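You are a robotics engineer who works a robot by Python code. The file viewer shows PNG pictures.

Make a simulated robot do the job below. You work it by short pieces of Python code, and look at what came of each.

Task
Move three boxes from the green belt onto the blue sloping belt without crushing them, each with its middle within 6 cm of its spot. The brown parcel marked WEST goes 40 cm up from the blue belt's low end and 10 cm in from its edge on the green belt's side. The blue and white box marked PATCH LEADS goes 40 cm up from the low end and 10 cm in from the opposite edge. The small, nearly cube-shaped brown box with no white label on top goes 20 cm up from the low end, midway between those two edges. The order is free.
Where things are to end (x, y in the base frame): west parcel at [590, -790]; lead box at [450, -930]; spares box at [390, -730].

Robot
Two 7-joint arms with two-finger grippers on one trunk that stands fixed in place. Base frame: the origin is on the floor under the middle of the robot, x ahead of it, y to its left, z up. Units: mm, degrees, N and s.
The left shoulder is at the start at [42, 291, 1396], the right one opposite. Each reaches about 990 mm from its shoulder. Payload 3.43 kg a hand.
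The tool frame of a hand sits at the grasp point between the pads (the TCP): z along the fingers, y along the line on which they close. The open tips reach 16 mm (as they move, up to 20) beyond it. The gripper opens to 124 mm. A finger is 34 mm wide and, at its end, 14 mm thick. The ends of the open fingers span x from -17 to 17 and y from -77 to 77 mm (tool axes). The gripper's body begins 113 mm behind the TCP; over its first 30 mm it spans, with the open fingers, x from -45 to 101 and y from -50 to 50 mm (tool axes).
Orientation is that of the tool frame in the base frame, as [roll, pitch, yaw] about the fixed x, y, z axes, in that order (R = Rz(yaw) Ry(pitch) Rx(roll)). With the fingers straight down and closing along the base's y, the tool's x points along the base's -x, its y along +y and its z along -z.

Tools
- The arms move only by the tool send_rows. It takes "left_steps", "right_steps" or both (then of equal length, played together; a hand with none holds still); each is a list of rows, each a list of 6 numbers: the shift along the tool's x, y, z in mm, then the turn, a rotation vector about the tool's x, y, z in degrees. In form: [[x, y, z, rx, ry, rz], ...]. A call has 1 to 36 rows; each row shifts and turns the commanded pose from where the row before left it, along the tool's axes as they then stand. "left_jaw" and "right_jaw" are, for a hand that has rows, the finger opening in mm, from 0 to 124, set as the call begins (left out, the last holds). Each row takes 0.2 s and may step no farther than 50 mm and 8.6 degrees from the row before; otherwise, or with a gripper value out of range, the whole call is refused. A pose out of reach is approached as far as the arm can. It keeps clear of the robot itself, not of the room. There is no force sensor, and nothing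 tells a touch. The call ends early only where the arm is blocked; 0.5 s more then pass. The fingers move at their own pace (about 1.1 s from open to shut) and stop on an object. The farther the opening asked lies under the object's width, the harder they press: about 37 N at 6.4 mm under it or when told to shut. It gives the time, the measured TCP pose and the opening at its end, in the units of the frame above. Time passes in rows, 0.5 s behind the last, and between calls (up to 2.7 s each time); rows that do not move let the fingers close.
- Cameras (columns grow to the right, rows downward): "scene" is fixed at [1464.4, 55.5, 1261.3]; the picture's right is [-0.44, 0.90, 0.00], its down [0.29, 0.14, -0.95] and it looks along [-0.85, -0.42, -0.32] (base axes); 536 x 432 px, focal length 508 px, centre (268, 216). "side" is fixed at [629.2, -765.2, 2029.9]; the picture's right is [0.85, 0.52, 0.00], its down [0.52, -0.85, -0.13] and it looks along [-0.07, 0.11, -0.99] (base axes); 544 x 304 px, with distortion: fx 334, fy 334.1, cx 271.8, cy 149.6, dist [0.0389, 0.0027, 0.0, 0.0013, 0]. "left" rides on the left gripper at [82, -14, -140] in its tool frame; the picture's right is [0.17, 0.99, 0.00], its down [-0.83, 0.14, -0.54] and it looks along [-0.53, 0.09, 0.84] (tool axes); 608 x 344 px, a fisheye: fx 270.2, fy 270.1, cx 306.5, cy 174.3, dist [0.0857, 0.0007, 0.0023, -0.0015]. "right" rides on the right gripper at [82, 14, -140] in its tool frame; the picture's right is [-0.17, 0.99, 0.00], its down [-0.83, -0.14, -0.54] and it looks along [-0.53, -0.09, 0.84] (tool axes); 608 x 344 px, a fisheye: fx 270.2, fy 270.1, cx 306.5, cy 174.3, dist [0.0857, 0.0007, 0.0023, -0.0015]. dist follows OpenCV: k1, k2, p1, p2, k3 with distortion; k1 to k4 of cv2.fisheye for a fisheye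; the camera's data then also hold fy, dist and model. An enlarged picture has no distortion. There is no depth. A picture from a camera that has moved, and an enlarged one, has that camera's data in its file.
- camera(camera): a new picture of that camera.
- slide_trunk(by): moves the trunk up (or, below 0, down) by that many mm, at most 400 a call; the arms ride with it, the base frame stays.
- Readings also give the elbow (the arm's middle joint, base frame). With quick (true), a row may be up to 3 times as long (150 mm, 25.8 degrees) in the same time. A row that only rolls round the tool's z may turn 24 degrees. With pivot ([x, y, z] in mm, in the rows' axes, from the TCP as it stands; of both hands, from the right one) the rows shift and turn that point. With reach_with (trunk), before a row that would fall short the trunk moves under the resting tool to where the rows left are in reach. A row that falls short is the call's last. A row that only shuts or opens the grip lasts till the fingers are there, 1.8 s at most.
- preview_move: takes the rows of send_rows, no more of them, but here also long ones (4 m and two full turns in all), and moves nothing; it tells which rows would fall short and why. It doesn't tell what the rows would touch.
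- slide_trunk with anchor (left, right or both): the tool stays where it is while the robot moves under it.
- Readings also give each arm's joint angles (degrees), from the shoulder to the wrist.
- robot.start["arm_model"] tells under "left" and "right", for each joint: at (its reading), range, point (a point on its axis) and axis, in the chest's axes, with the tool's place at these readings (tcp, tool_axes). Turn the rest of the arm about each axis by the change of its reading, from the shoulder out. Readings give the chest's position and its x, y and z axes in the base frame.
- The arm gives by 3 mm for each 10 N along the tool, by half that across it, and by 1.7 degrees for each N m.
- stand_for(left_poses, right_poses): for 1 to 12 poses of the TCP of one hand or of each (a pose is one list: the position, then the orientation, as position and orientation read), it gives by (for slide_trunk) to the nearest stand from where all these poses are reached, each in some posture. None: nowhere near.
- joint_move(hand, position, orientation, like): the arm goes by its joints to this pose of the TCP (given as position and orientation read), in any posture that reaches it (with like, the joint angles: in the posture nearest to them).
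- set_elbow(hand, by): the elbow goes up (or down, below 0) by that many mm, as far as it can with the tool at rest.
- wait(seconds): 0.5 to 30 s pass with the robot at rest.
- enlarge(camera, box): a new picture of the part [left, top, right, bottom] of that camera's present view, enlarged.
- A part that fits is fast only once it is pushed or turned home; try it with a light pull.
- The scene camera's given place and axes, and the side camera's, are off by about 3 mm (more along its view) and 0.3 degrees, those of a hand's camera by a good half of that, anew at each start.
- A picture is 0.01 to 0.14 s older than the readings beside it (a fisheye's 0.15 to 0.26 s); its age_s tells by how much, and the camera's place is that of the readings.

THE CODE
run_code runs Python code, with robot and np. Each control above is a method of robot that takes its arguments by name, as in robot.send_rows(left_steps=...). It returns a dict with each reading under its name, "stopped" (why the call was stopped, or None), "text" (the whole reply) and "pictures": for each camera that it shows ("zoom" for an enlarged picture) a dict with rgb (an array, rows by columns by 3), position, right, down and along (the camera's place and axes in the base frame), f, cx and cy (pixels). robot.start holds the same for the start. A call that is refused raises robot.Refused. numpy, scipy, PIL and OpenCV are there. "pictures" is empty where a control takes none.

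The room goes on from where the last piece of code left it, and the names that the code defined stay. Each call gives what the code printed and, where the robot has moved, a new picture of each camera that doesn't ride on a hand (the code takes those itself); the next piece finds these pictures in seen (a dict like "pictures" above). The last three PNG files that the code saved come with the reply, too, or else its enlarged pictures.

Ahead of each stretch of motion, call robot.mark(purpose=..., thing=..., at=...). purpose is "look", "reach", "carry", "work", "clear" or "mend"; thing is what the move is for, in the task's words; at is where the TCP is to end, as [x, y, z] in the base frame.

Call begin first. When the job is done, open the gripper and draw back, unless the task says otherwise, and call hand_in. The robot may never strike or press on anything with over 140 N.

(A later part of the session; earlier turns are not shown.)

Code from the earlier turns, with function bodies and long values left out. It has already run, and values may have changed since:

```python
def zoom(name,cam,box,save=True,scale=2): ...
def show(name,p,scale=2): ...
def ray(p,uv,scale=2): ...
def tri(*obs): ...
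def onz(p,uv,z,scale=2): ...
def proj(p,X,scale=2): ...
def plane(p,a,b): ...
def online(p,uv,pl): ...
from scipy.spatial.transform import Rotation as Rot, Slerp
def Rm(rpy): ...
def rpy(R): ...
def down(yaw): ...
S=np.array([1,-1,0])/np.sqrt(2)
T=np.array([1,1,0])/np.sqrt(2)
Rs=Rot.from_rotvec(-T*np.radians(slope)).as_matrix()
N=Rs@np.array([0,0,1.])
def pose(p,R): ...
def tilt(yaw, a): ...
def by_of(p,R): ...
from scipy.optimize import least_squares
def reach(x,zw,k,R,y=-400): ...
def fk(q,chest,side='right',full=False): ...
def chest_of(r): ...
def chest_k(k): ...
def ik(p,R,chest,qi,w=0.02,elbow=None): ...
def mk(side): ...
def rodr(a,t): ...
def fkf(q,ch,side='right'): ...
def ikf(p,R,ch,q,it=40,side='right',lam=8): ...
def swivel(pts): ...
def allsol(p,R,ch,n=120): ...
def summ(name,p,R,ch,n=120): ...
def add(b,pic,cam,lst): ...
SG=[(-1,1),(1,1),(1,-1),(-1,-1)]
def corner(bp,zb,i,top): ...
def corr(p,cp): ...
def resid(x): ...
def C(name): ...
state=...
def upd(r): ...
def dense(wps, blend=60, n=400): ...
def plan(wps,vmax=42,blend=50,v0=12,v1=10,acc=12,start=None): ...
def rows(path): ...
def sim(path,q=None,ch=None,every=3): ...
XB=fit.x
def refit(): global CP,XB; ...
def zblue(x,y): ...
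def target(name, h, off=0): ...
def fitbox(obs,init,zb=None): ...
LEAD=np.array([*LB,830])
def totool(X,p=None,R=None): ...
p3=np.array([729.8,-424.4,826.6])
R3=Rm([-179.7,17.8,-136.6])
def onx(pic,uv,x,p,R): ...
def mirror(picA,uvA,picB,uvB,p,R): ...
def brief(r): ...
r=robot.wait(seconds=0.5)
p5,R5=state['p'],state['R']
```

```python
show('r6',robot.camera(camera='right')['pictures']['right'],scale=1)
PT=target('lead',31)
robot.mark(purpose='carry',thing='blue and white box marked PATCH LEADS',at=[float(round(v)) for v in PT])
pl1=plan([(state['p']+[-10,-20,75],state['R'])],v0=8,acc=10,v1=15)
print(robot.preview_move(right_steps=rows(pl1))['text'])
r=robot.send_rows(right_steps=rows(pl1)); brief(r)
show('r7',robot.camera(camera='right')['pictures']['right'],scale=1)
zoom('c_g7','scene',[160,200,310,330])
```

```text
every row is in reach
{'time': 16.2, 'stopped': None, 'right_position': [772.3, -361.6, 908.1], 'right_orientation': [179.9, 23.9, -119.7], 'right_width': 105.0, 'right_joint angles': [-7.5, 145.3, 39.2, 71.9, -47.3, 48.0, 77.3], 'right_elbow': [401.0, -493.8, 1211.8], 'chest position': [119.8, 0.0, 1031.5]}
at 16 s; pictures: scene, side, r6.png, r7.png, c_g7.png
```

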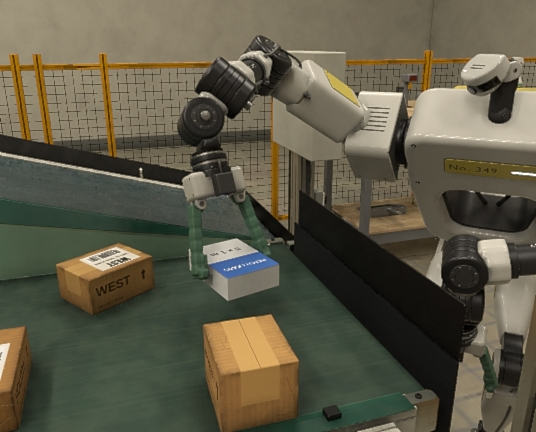

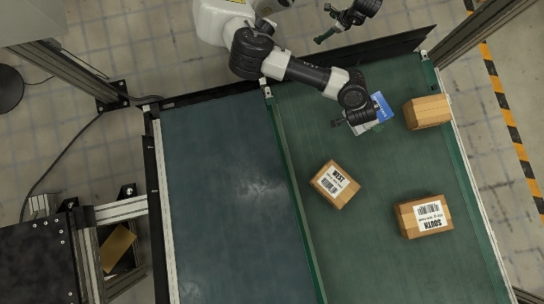

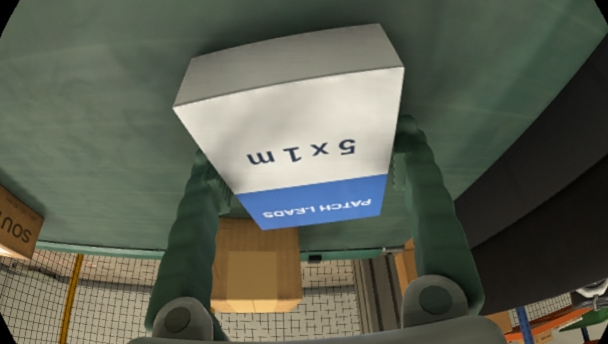

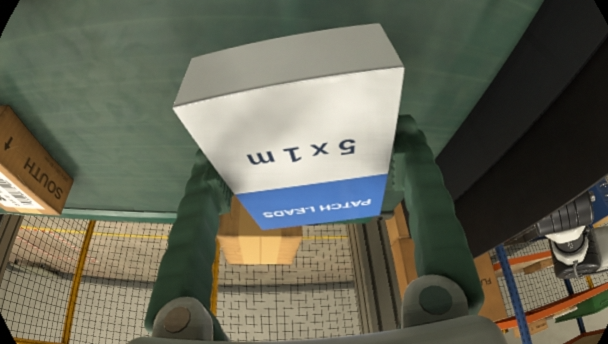

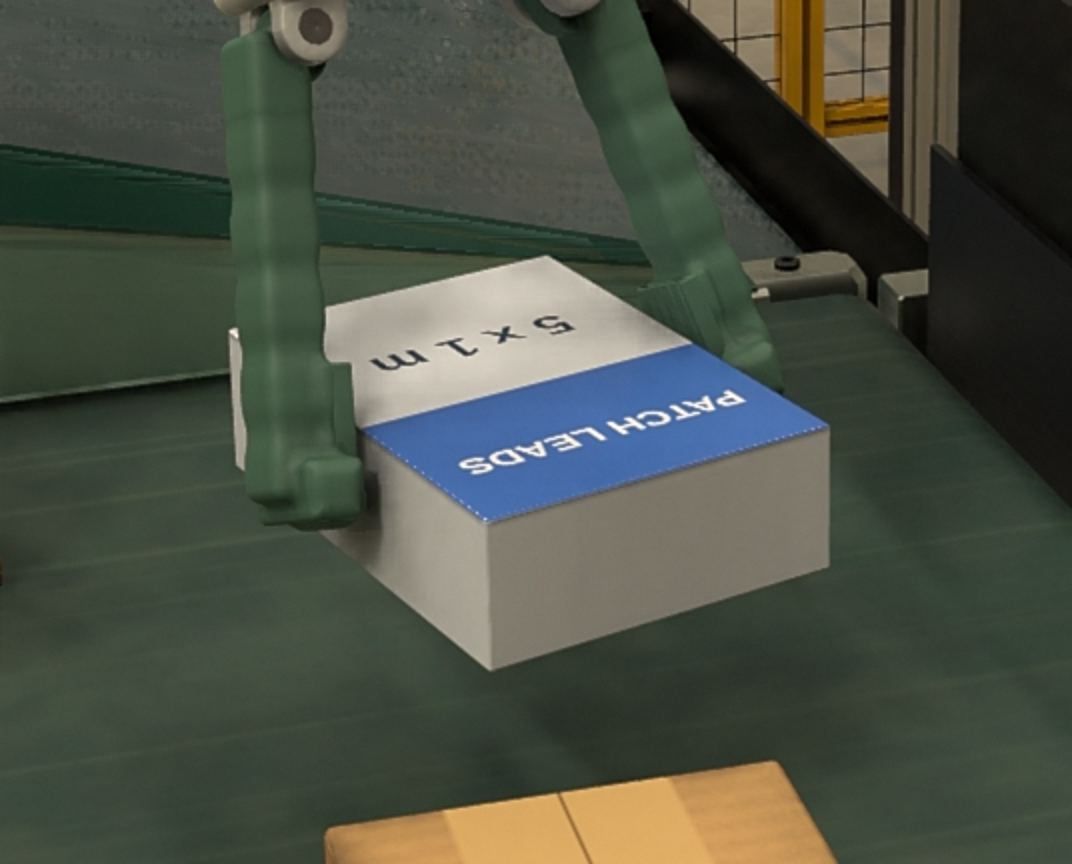

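```python
RP=Rs@tilt(135,24)
p2=plan([(state['p']+[-45,-75,50],tilt(228,24)),(PT+N*105+[45,100,0],Rs@tilt(152,24)),(PT+N*60,RP),(PT+N*22,RP)],v0=15,v1=10)
print(len(p2),robot.preview_move(right_steps=rows(p2))['text'])
q=sim(p2,every=3)
r=robot.send_rows(right_steps=rows(p2)); brief(r)
show('r8',robot.camera(camera='right')['pictures']['right'])
zoom('c_p1','scene',[20,100,200,245])
```

```text
21 every row is in reach
0 [ 772. -362.  908.] [ -7. 145.  39.  72. -47.  48.  77.] err 0.0 elbow [ 400. -492. 1213.]
3 [ 737. -420.  946.] [  1. 138.  37.  78. -53.  45.  81.] err 0.0 elbow [ 350. -531. 1230.]
6 [ 672. -518.  973.] [ 17. 124.  33.  90. -63.  32.  90.] err 0.0 elbow [ 255. -600. 1216.]
9 [ 604. -616.  991.] [ 37. 111.  27.  96. -77.  17.  97.] err 0.0 elbow [ 177. -644. 1168.]
12 [ 537. -715. 1009.] [ 67. 108.   4.  97. -84.   7. 104.] err 0.1 elbow [ 113. -656. 1141.]
15 [ 473. -816. 1018.] [ 86. 111. -15.  92. -84.  -1. 110.] err 0.0 elbow [  69. -654. 1131.]
18 [ 440. -914.  973.] [ 93. 109. -30.  80. -77.  -6. 111.] err 0.0 elbow [  66. -660. 1110.]
20 [ 444. -924.  946.] [ 96. 109. -37.  80. -73.  -7. 111.] err 0.1 elbow [  66. -662. 1100.]
{'time': 20.8, 'stopped': None, 'right_position': [444.1, -924.7, 940.9], 'right_orientation': [179.6, 39.4, 134.8], 'right_width': 105.0, 'right_joint angles': [84.4, 114.4, -37.4, 82.5, -63.4, 0.9, 116.1], 'right_elbow': [58.5, -651.2, 1140.0], 'chest position': [120.6, 0.6, 1030.7]}
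at 21 s; pictures: scene, side, r8.png, c_p1.png
```

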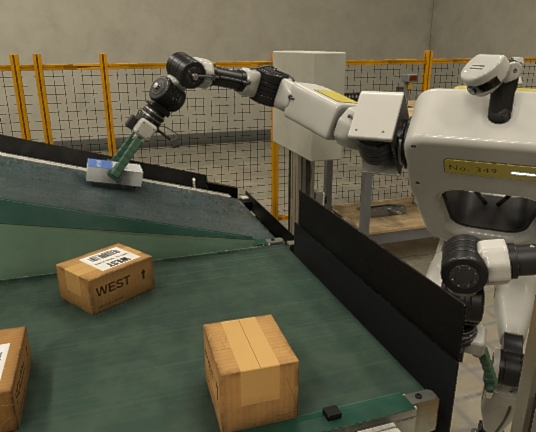

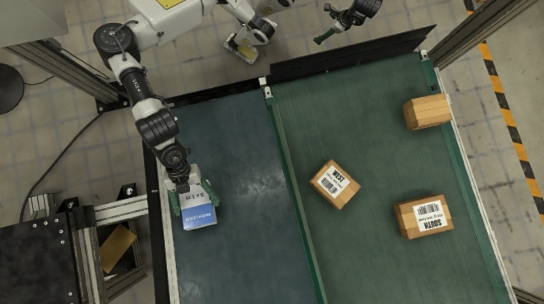

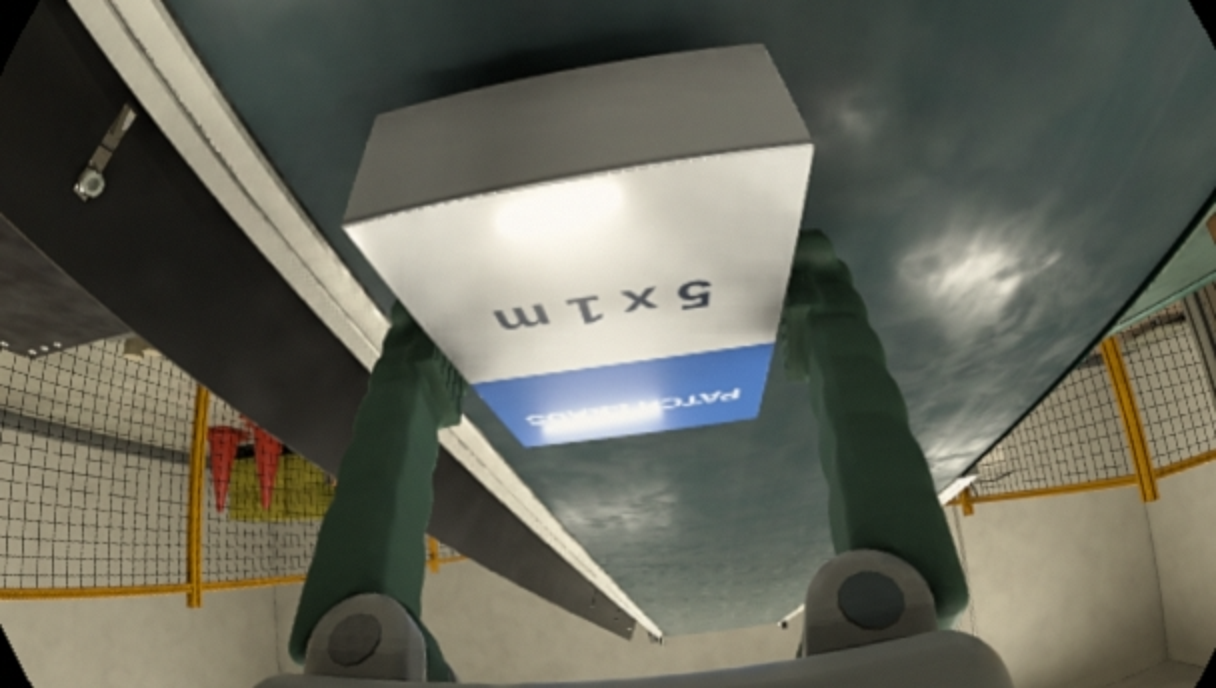

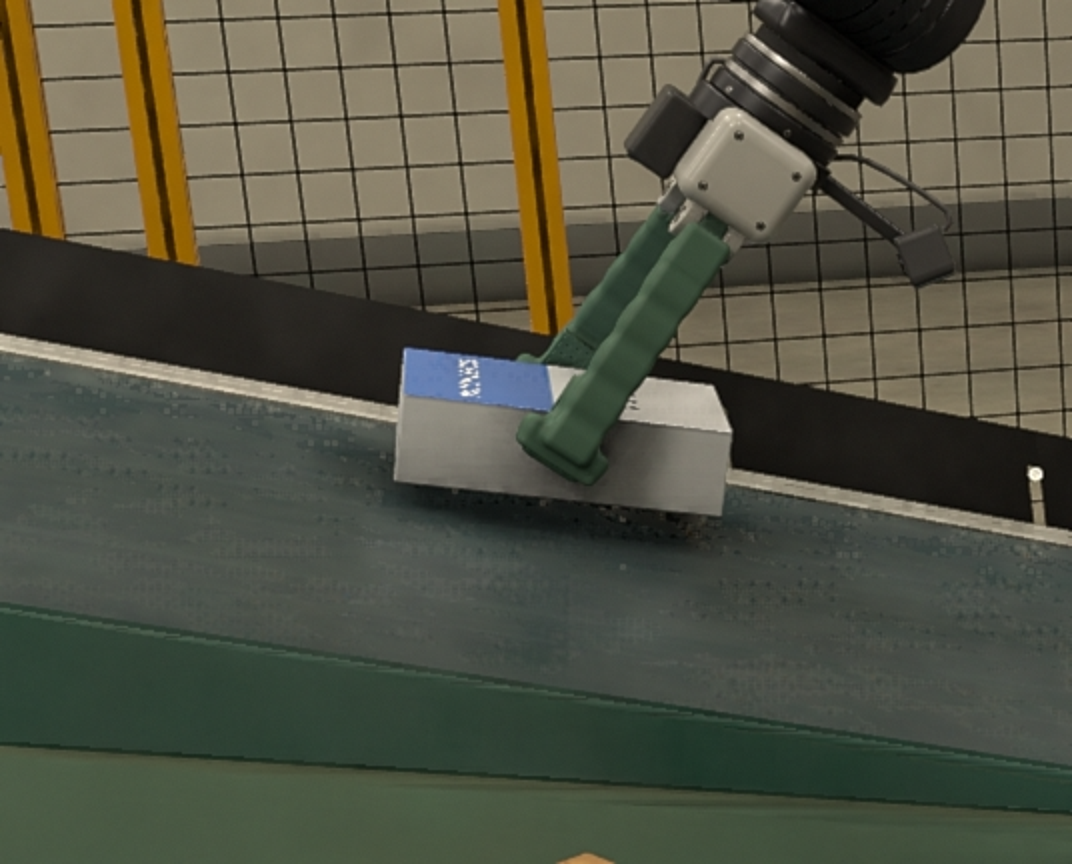

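```python
zoom('r_8a','right',[30,0,210,180])
zoom('r_8b','right',[160,10,420,240])
zoom('c_p2','scene',[75,145,155,205])
```

```text
at 21 s; pictures: r_8a.png, r_8b.png, c_p2.png
```

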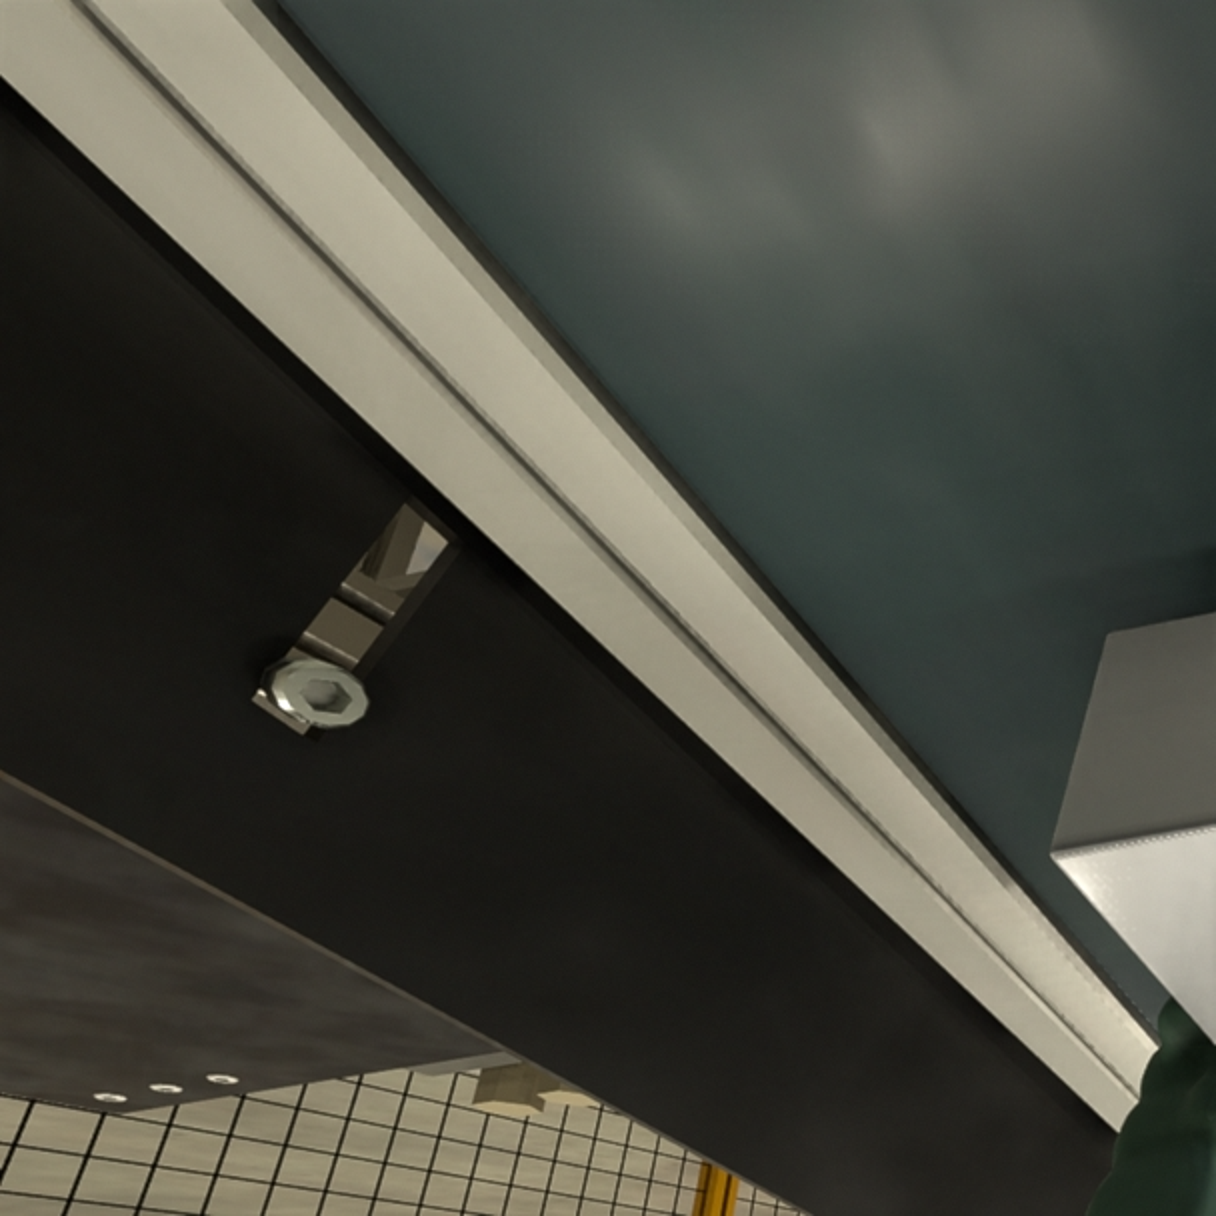

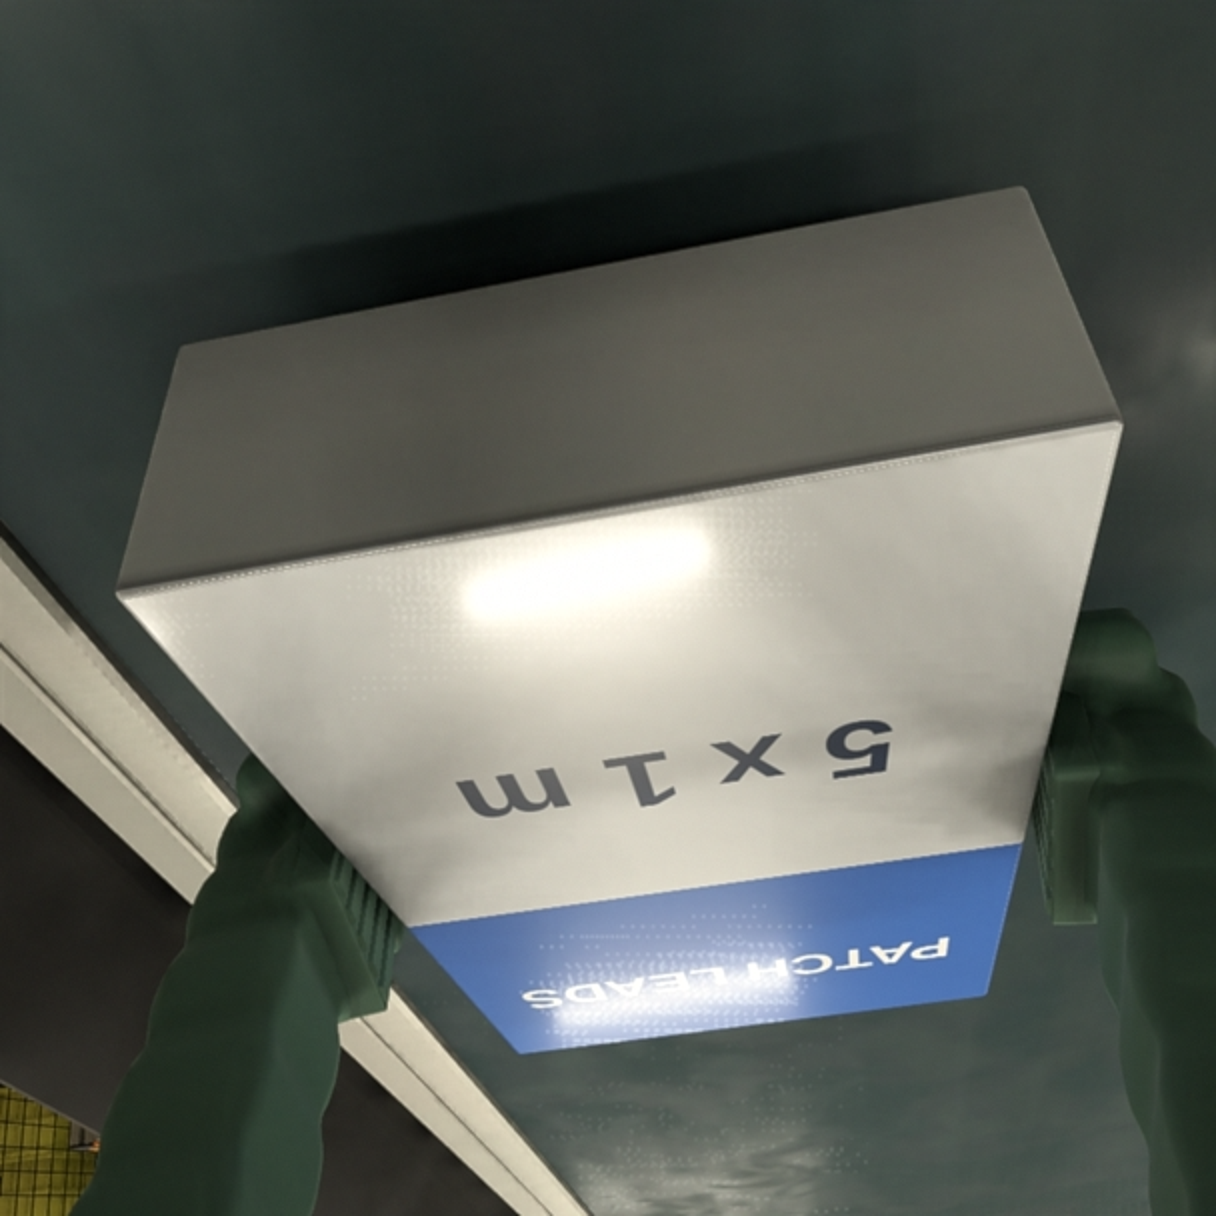

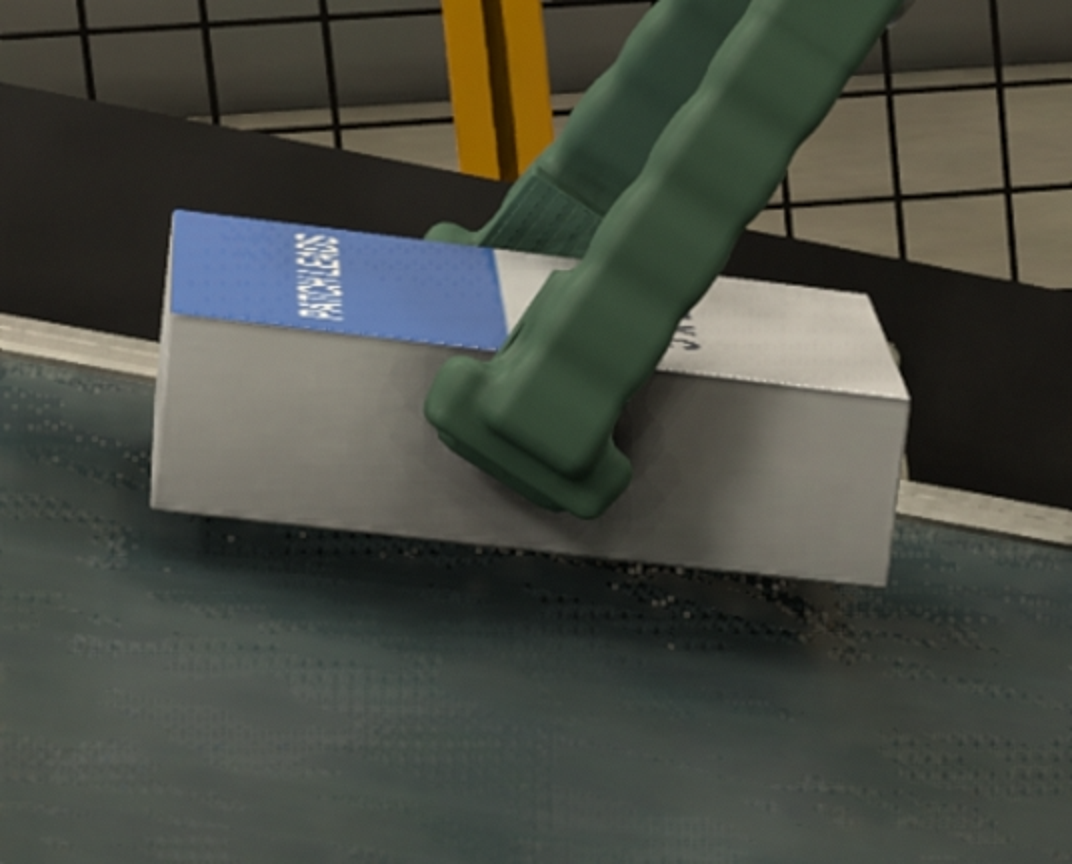

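```python
def stz(x): return (round(float(x@S),1),round(float(x@T),1),round(float(x[2]),1),'dz',round(float(x[2]-zblue(x[0],x[1])),1))
pl8=plane(C('r_8a'),(278,0),(1157,1030))
print('edge r8 x rb1',[stz(online(C('r_b1'),uv,pl8)) for uv in [(797,0),(330,1216)]])
print('edge r8 x side',[stz(online(C('s_blue'),uv,pl8)) for uv in [(342,150),(393,612)]])
print('edge r8 x scene',[stz(online(C('c_p2'),uv,pl8)) for uv in [(0,350),(1070,546)]])
print('screw',tri((C('r_8a'),(322,693)),(C('r_b1'),(368,517))),tri((C('c_blue'),(487,326)),(C('s_blue'),(322,330))))
def corner6(x,dims,i,top):
    R=Rot.from_rotvec(x[3:6]).as_matrix()
    return x[:3]+R@np.array([SG[i][0]*dims[0]/2,SG[i][1]*dims[1]/2,(top-0.5)*dims[2]])
def fit6(obs,dims,c0,R0):
    def f(x):
        r=[]
        for pic,lst in obs:
            for i,top,uv in lst: r+=list(proj(C(pic),corner6(x,dims,i,top))-np.array(uv))
        return np.array(r)
    s=least_squares(f,np.concatenate([c0,Rot.from_matrix(R0).as_rotvec()]),x_scale=[1,1,1,.01,.01,.01]); return s.x,s.fun
def report(x,dims):
    R=Rot.from_rotvec(x[3:6]).as_matrix()
    print('centre',x[:3],'rpy',rpy(R),'bottom gaps',[stz(corner6(x,dims,i,0))[-1] for i in range(4)])
dims=(140,100,39.5)
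oa=('r_8b',[(0,1,(1124,423)),(1,1,(986,995)),(2,1,(520,1055)),(3,1,(115,594)),(0,0,(1026,184)),(3,0,(180,347))])
ob=('c_p2',[(0,1,(910,398)),(1,1,(170,313)),(2,1,(174,210)),(3,1,(867,294)),(0,0,(886,586)),(1,0,(151,507))])
R0=Rs@Rot.from_euler('z',-45,degrees=True).as_matrix()
for o in ([oa],[oa,ob]):
    x,f=fit6(o,dims,state['p'],R0); report(x,dims); print(f)
```

```text
edge r8 x rb1 [(674.2, -459.2, 784.3, 'dz', -24.8), (1253.5, -463.7, 936.7, 'dz', -34.0)]
edge r8 x side [(620.3, -443.4, 790.4, 'dz', -3.5), (1246.5, -448.5, 954.8, 'dz', -14.0)]
edge r8 x scene [(1072.0, -435.0, 925.1, 'dz', 5.0), (853.2, -437.1, 862.5, 'dz', 3.5)]
screw (array([ 285. , -978.1,  891. ]), [0.0, 0.0]) (array([ 282.6, -971.5,  897.5]), [0.4, 0.4])
centre [ 446.1 -926.6  926.5] rpy [  0.4 -11.8 -44.9] bottom gaps [19.5, 9.9, 9.0, 18.7]
[ 0.8 -2.4  3.7 -1.5 -3.6 -2.7 -1.5 -1.1  0.8  3.8 -0.3  2.8]
centre [ 445.1 -925.5  927.9] rpy [  0.8 -11.9 -44.7] bottom gaps [21.6, 12.2, 10.6, 20.0]
[  6.6  -0.    7.3   5.7  -4.2   2.3 -12.2   1.5   6.3   1.9  -6.2   2.4  -1.1   4.3  -0.7  -0.1  -6.1   4.5  -5.3   7.8  -2.4   7.1  -2.7   4.7]
at 21 s; pictures: none, as the robot has not moved
```

```python
Rb=Rot.from_rotvec(x[3:6]).as_matrix()
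nb=Rb[:,2]; axr=np.cross(nb,N); dR=Rot.from_rotvec(axr).as_matrix()
print(np.degrees(axr))
cgoal=np.array([450,-930,0.]); 
pn=state['p']-N*14
cb=pn+dR@(x[:3]-state['p']); print('box centre after',cb)
pth=plan([(pn,dR@state['R'])],v0=8,v1=4,acc=4,vmax=9)
print(len(pth))
r=robot.send_rows(right_steps=rows(pth)); brief(r); print(pn)
zoom('c_p3','scene',[75,145,155,205])
zoom('r_9b','right',[160,10,420,240])
```

```text
[-3.2 -2.  -0.2]
box centre after [ 448.2 -928.9  914.6]
5
{'time': 21.9, 'stopped': None, 'right_position': [445.6, -927.1, 929.7], 'right_orientation': [-179.3, 43.2, 135.2], 'right_width': 105.0, 'right_joint angles': [89.7, 115.2, -45.1, 87.5, -57.5, -3.6, 117.9], 'right_elbow': [44.1, -651.2, 1130.7], 'chest position': [120.4, 0.8, 1030.7]}
[ 446.8 -927.4  927.4]
at 22 s; pictures: scene, side, c_p3.png, r_9b.png
```

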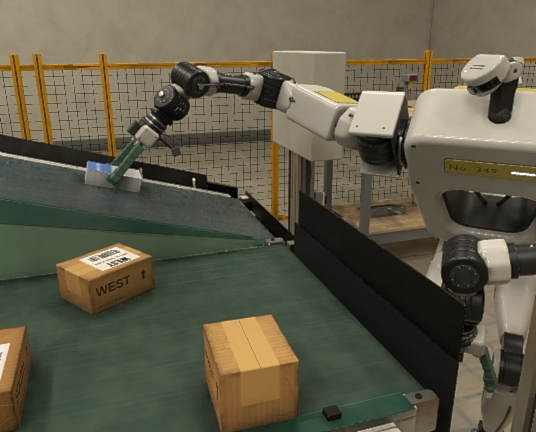

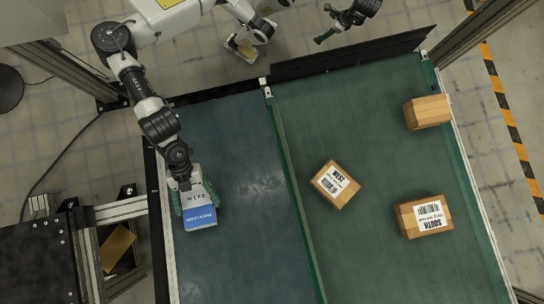

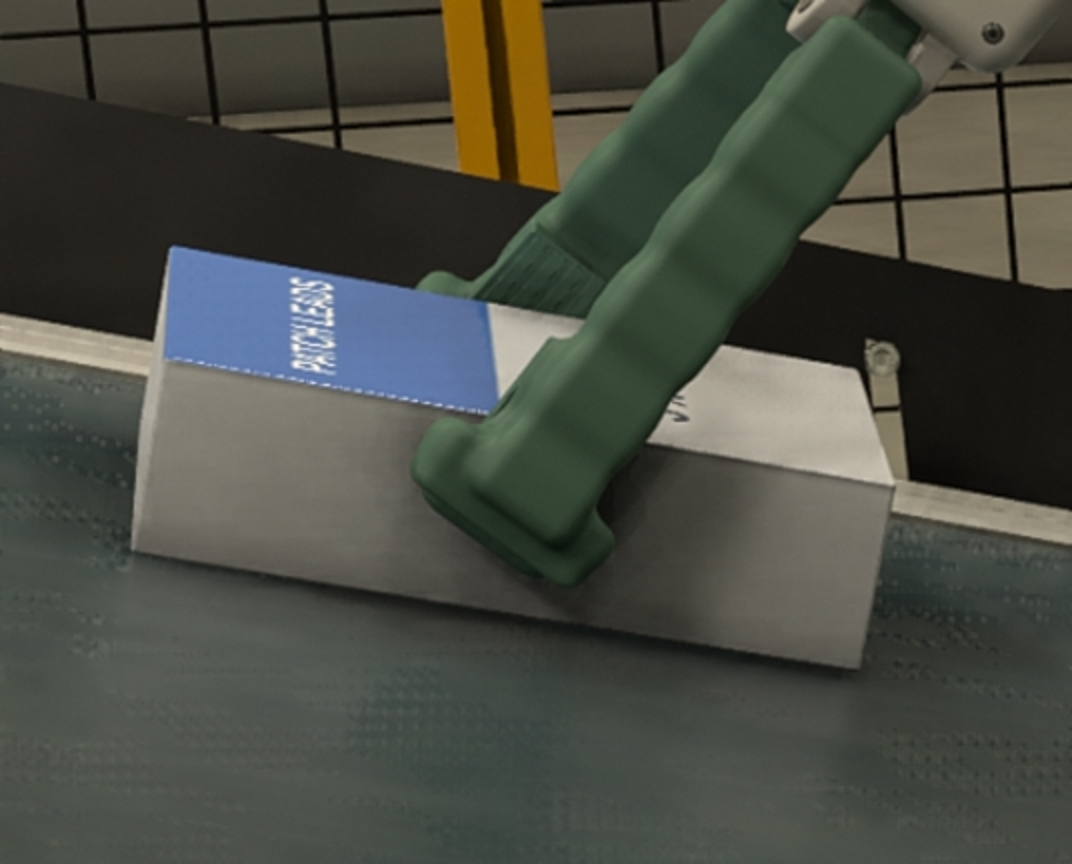

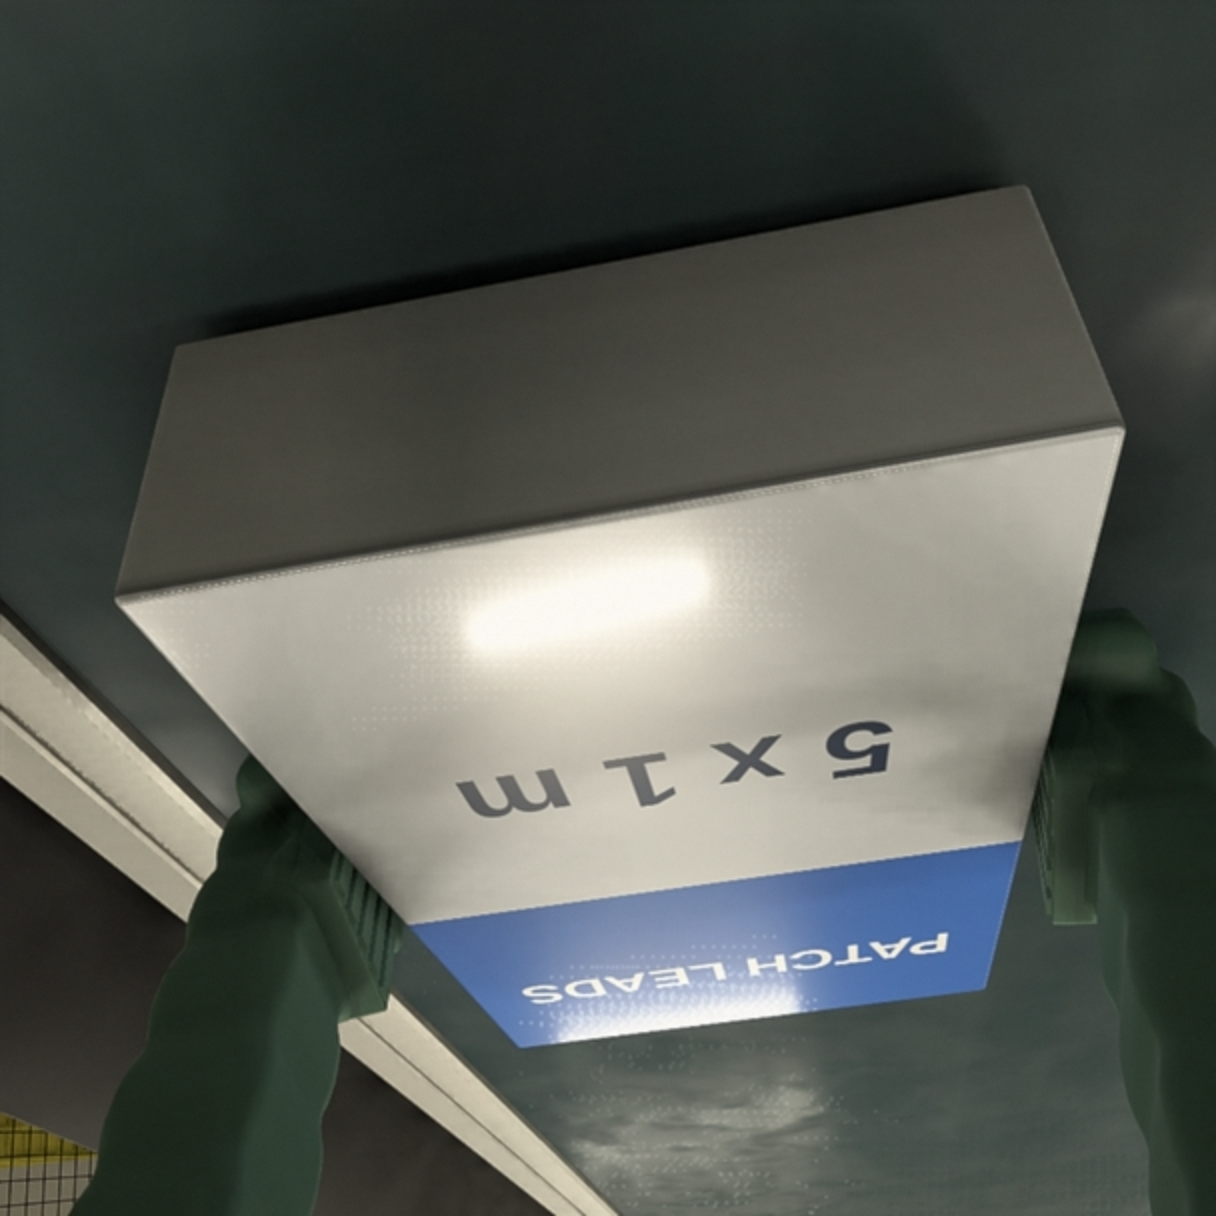

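```python
WB=XB[0:6]; thw=WB[2]; axw=np.array([np.cos(np.radians(thw)),np.sin(np.radians(thw)),0])
RW=tilt(180+thw,22); WEST=np.array([WB[0],WB[1],861.5])+axw*15
hovW=WEST-RW[:,2]*95
robot.mark(purpose='clear',thing='blue and white box marked PATCH LEADS',at=[float(round(v)) for v in state['p']+N*70-state['R'][:,2]*25])
r=robot.send_rows(right_steps=[[0]*6],right_jaw=124); brief(r)
zoom('c_p4','scene',[75,145,155,205])
zoom('r_10b','right',[160,10,440,240])
zoom('s_p4','side',[165,185,235,240])
```

```text
{'time': 22.5, 'stopped': None, 'right_position': [445.9, -927.3, 929.3], 'right_orientation': [-179.3, 43.2, 135.1], 'right_width': 124.3, 'right_joint angles': [89.8, 115.2, -45.2, 87.5, -57.4, -3.5, 117.8], 'right_elbow': [44.1, -651.2, 1130.7], 'chest position': [120.6, 0.8, 1030.7]}
at 23 s; pictures: scene, side, c_p4.png, r_10b.png, s_p4.png
```

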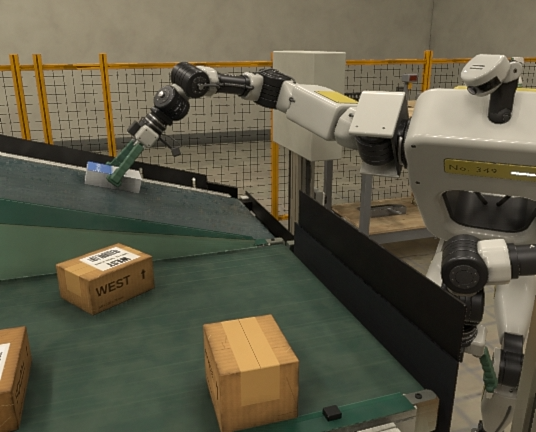

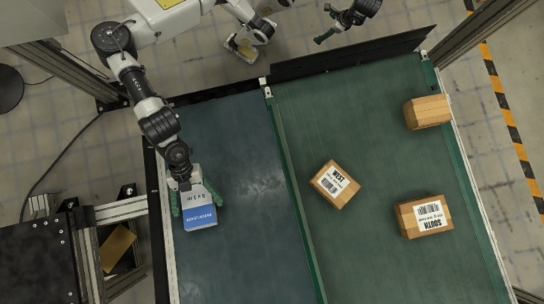

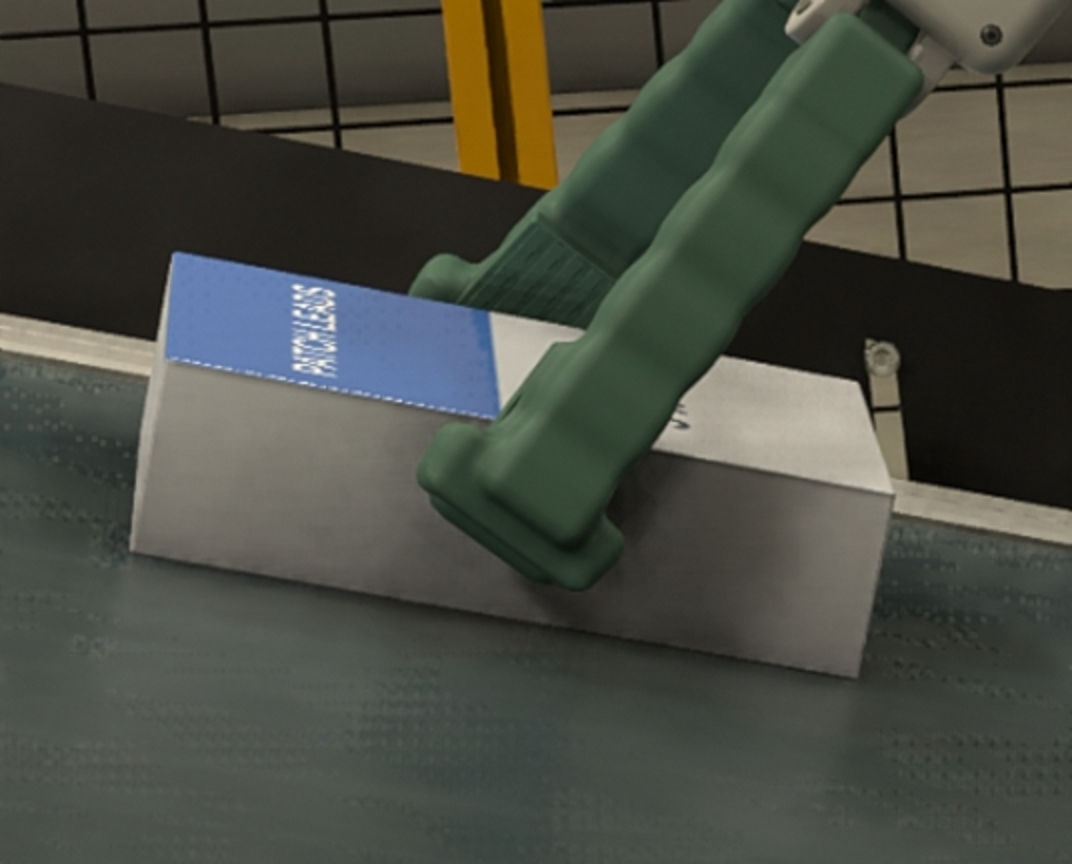

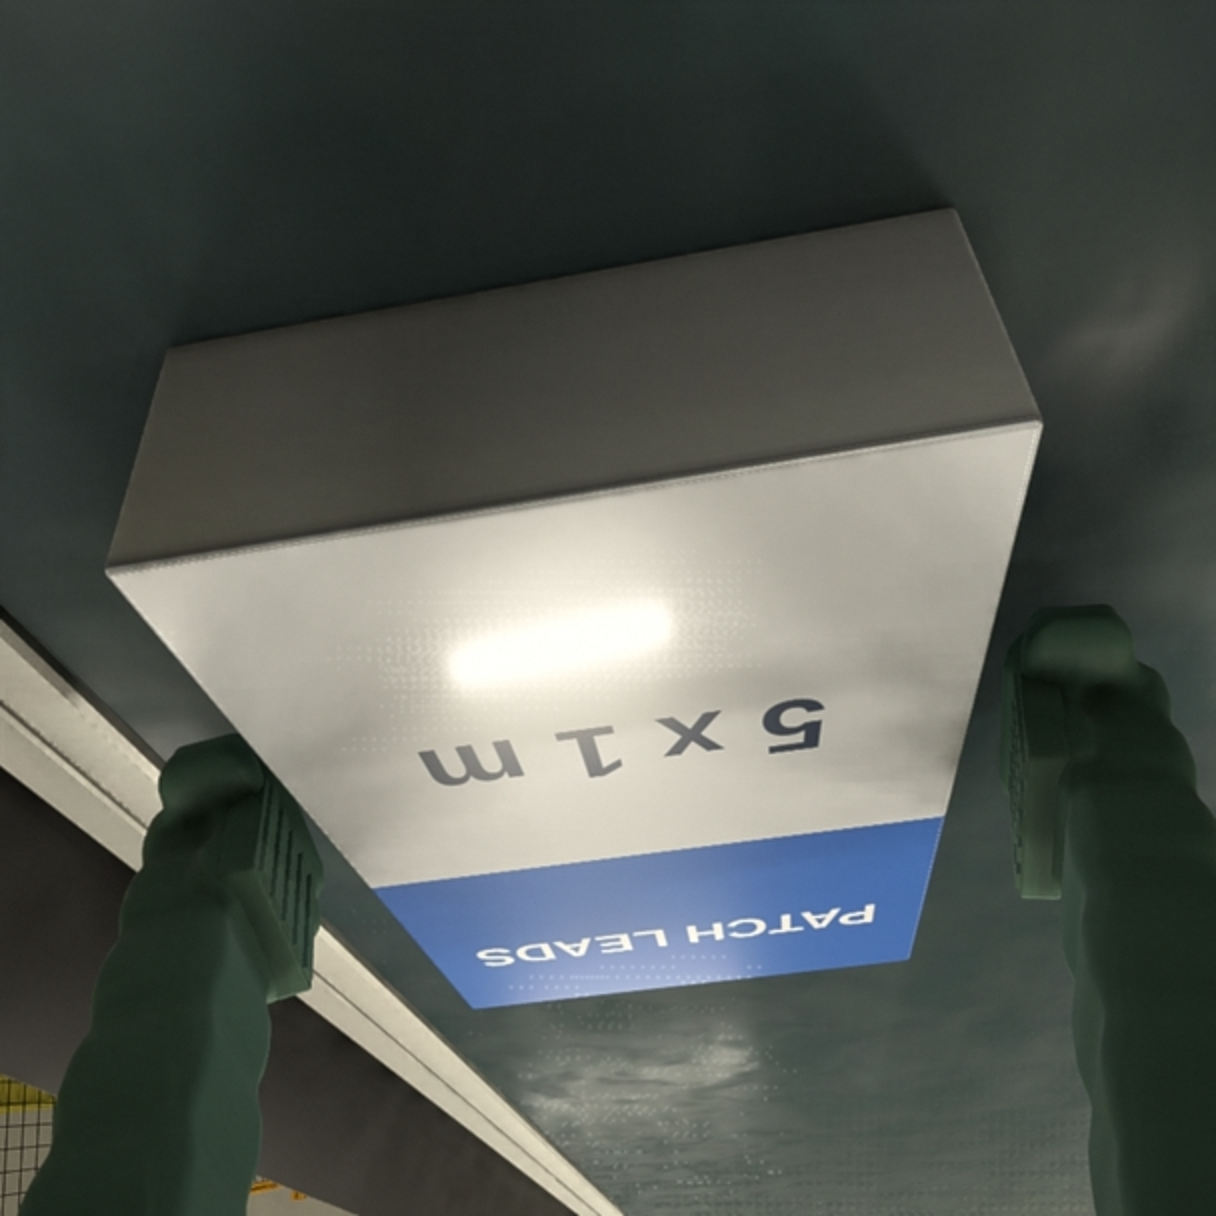

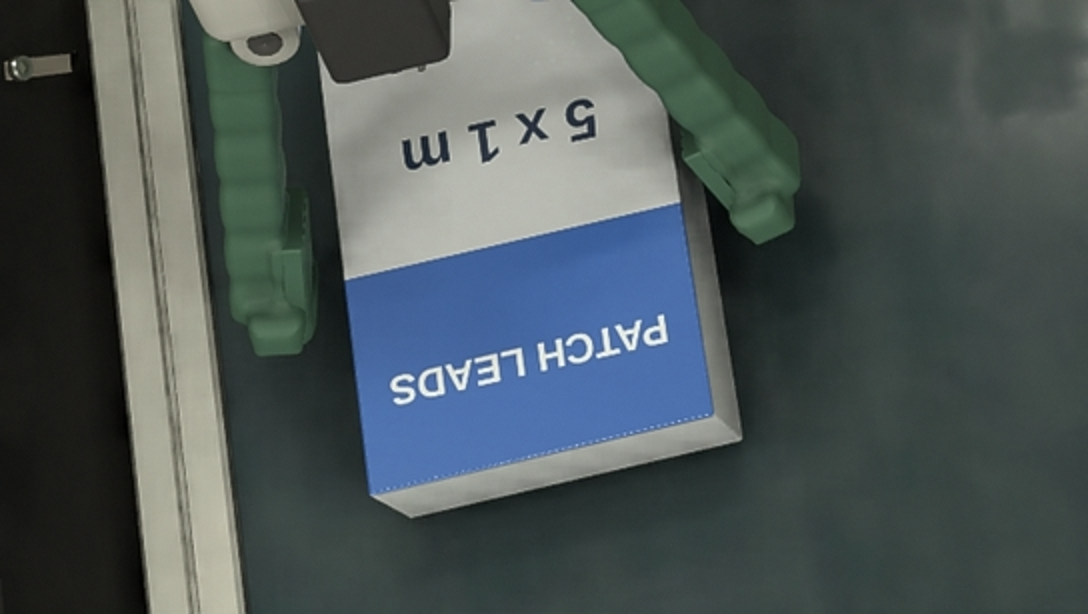

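```python
oa=('r_10b',[(0,1,(1043,423)),(1,1,(909,959)),(2,1,(474,1010)),(3,1,(105,571)),(0,0,(955,207)),(3,0,(168,348))])
ob=('c_p4',[(0,1,(894,493)),(1,1,(166,358)),(2,1,(174,252)),(3,1,(858,381)),(0,0,(858,678)),(1,0,(131,549))])
oc=('s_p4',[(1,1,(714,414)),(2,1,(369,495)),(1,0,(743,439)),(2,0,(412,518))])
for o in ([oa],[ob,oc],[oa,ob,oc]):
    x,f=fit6(o,dims,state['p'],R0); report(x,dims)
pp,RR=state['p'],state['R']
print('padA front top',totool(tri((C('s_p4'),(302,252)),(C('r_10b'),(311,990)))[0]),totool(tri((C('s_p4'),(302,252)),(C('c_p4'),(540,219)))[0]))
print('padB front top',totool(tri((C('s_p4'),(699,150)),(C('r_10b'),(1023,896)))[0]))
print(onx('r_10b',(311,990),-12,pp,RR),onx('r_10b',(1023,896),-12,pp,RR),onx('r_10b',(251,872),12,pp,RR),onx('r_10b',(1030,730),12,pp,RR))
up1=pp+N*60-RR[:,2]*25
p3=plan([(up1,RR),(np.array([640,-720,1005]),tilt(160,27)),(hovW-RW[:,2]*35,RW),(hovW,RW)],v0=12,v1=10,blend=45)
p4=plan([(WEST,RW)],start=(hovW,RW))
print(len(p3),robot.preview_move(right_steps=rows(p3)+rows(p4))['text'])
q=sim(p3,every=2); q=sim(p4,q)
```

```text
centre [ 448.3 -928.5  913. ] rpy [  0.3 -15.6 -45.5] bottom gaps [0.1, 0.1, -0.2, -0.3]
centre [ 445.5 -929.9  914.8] rpy [  0.3 -15.8 -45.6] bottom gaps [1.9, 2.3, 2.0, 1.6]
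centre [ 447.3 -928.2  914.4] rpy [  0.4 -16.  -45.9] bottom gaps [1.2, 2.2, 1.8, 0.9]
padA front top [-10.4 -56.9 -21.2] [ -9.6 -57.9 -22.8]
padB front top [ -8.5  57.3 -22.8]
[-12.  -56.9 -18.7] [-12.   57.9 -18.6] [ 12.  -57.9 -18.7] [12.  60.8 -9.9]
17 every row is in reach
0 [ 446. -927.  929.] [ 90. 115. -45.  87. -57.  -3. 118.] err 0.0 elbow [  44. -648. 1130.]
2 [ 436. -917.  961.] [ 89. 117. -41.  88. -61.  -2. 118.] err 0.0 elbow [  36. -641. 1143.]
4 [ 458. -874. 1005.] [ 80. 118. -26.  88. -69.   3. 119.] err 0.0 elbow [  55. -636. 1168.]
6 [ 520. -821. 1005.] [ 61. 117.  -9.  86. -71.   8. 119.] err 0.0 elbow [ 109. -636. 1188.]
8 [ 583. -768. 1005.] [ 42. 121.   5.  82. -68.  17. 120.] err 0.0 elbow [ 169. -617. 1220.]
10 [ 646. -716. 1003.] [ 25. 129.  13.  75. -64.  27. 120.] err 0.0 elbow [ 236. -587. 1243.]
12 [ 710. -666.  993.] [ 12. 136.  19.  67. -60.  34. 122.] err 0.0 elbow [ 303. -549. 1249.]
14 [ 768. -624.  975.] [  1. 144.  21.  57. -57.  40. 122.] err 0.0 elbow [ 366. -509. 1237.]
16 [ 783. -621.  950.] [ -3. 144.  22.  56. -55.  40. 123.] err 0.1 elbow [ 381. -507. 1222.]
0 [ 783. -621.  950.] [ -3. 144.  22.  56. -55.  40. 123.] err 0.1 elbow [ 381. -507. 1222.]
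3 [ 807. -627.  889.] [-11. 143.  25.  53. -49.  37. 125.] err 0.0 elbow [ 406. -509. 1186.]
5 [ 818. -629.  862.] [-15. 144.  25.  50. -47.  37. 126.] err 0.1 elbow [ 418. -507. 1167.]
at 23 s; pictures: scene, side
```

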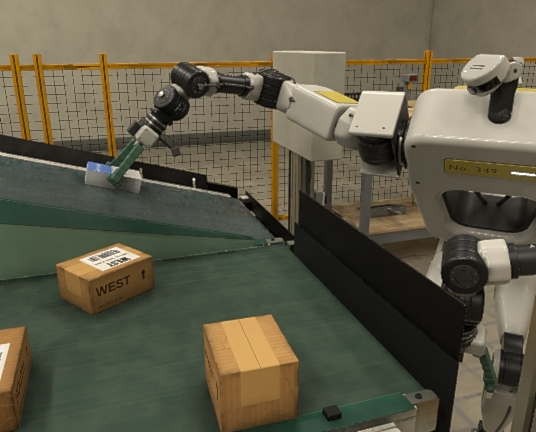

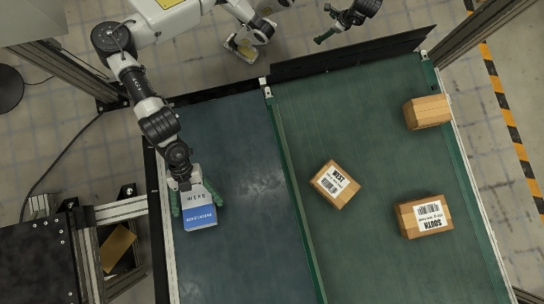

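```python
robot.mark(purpose='reach',thing='brown parcel marked WEST',at=[float(round(v)) for v in WEST])
r=robot.send_rows(right_steps=rows(p3)); brief(r); print(hovW)
zoom('r_11','right',[190,0,420,200])
```

```text
{'time': 26.2, 'stopped': None, 'right_position': [784.8, -620.5, 948.9], 'right_orientation': [-179.7, 21.7, 167.5], 'right_width': 124.3, 'right_joint angles': [-3.1, 144.5, 21.8, 55.5, -54.1, 40.2, 124.1], 'right_elbow': [382.0, -503.5, 1220.3], 'chest position': [120.6, 0.9, 1030.8]}
[ 783.3 -621.4  949.6]
at 26 s; pictures: scene, side, r_11.png
```

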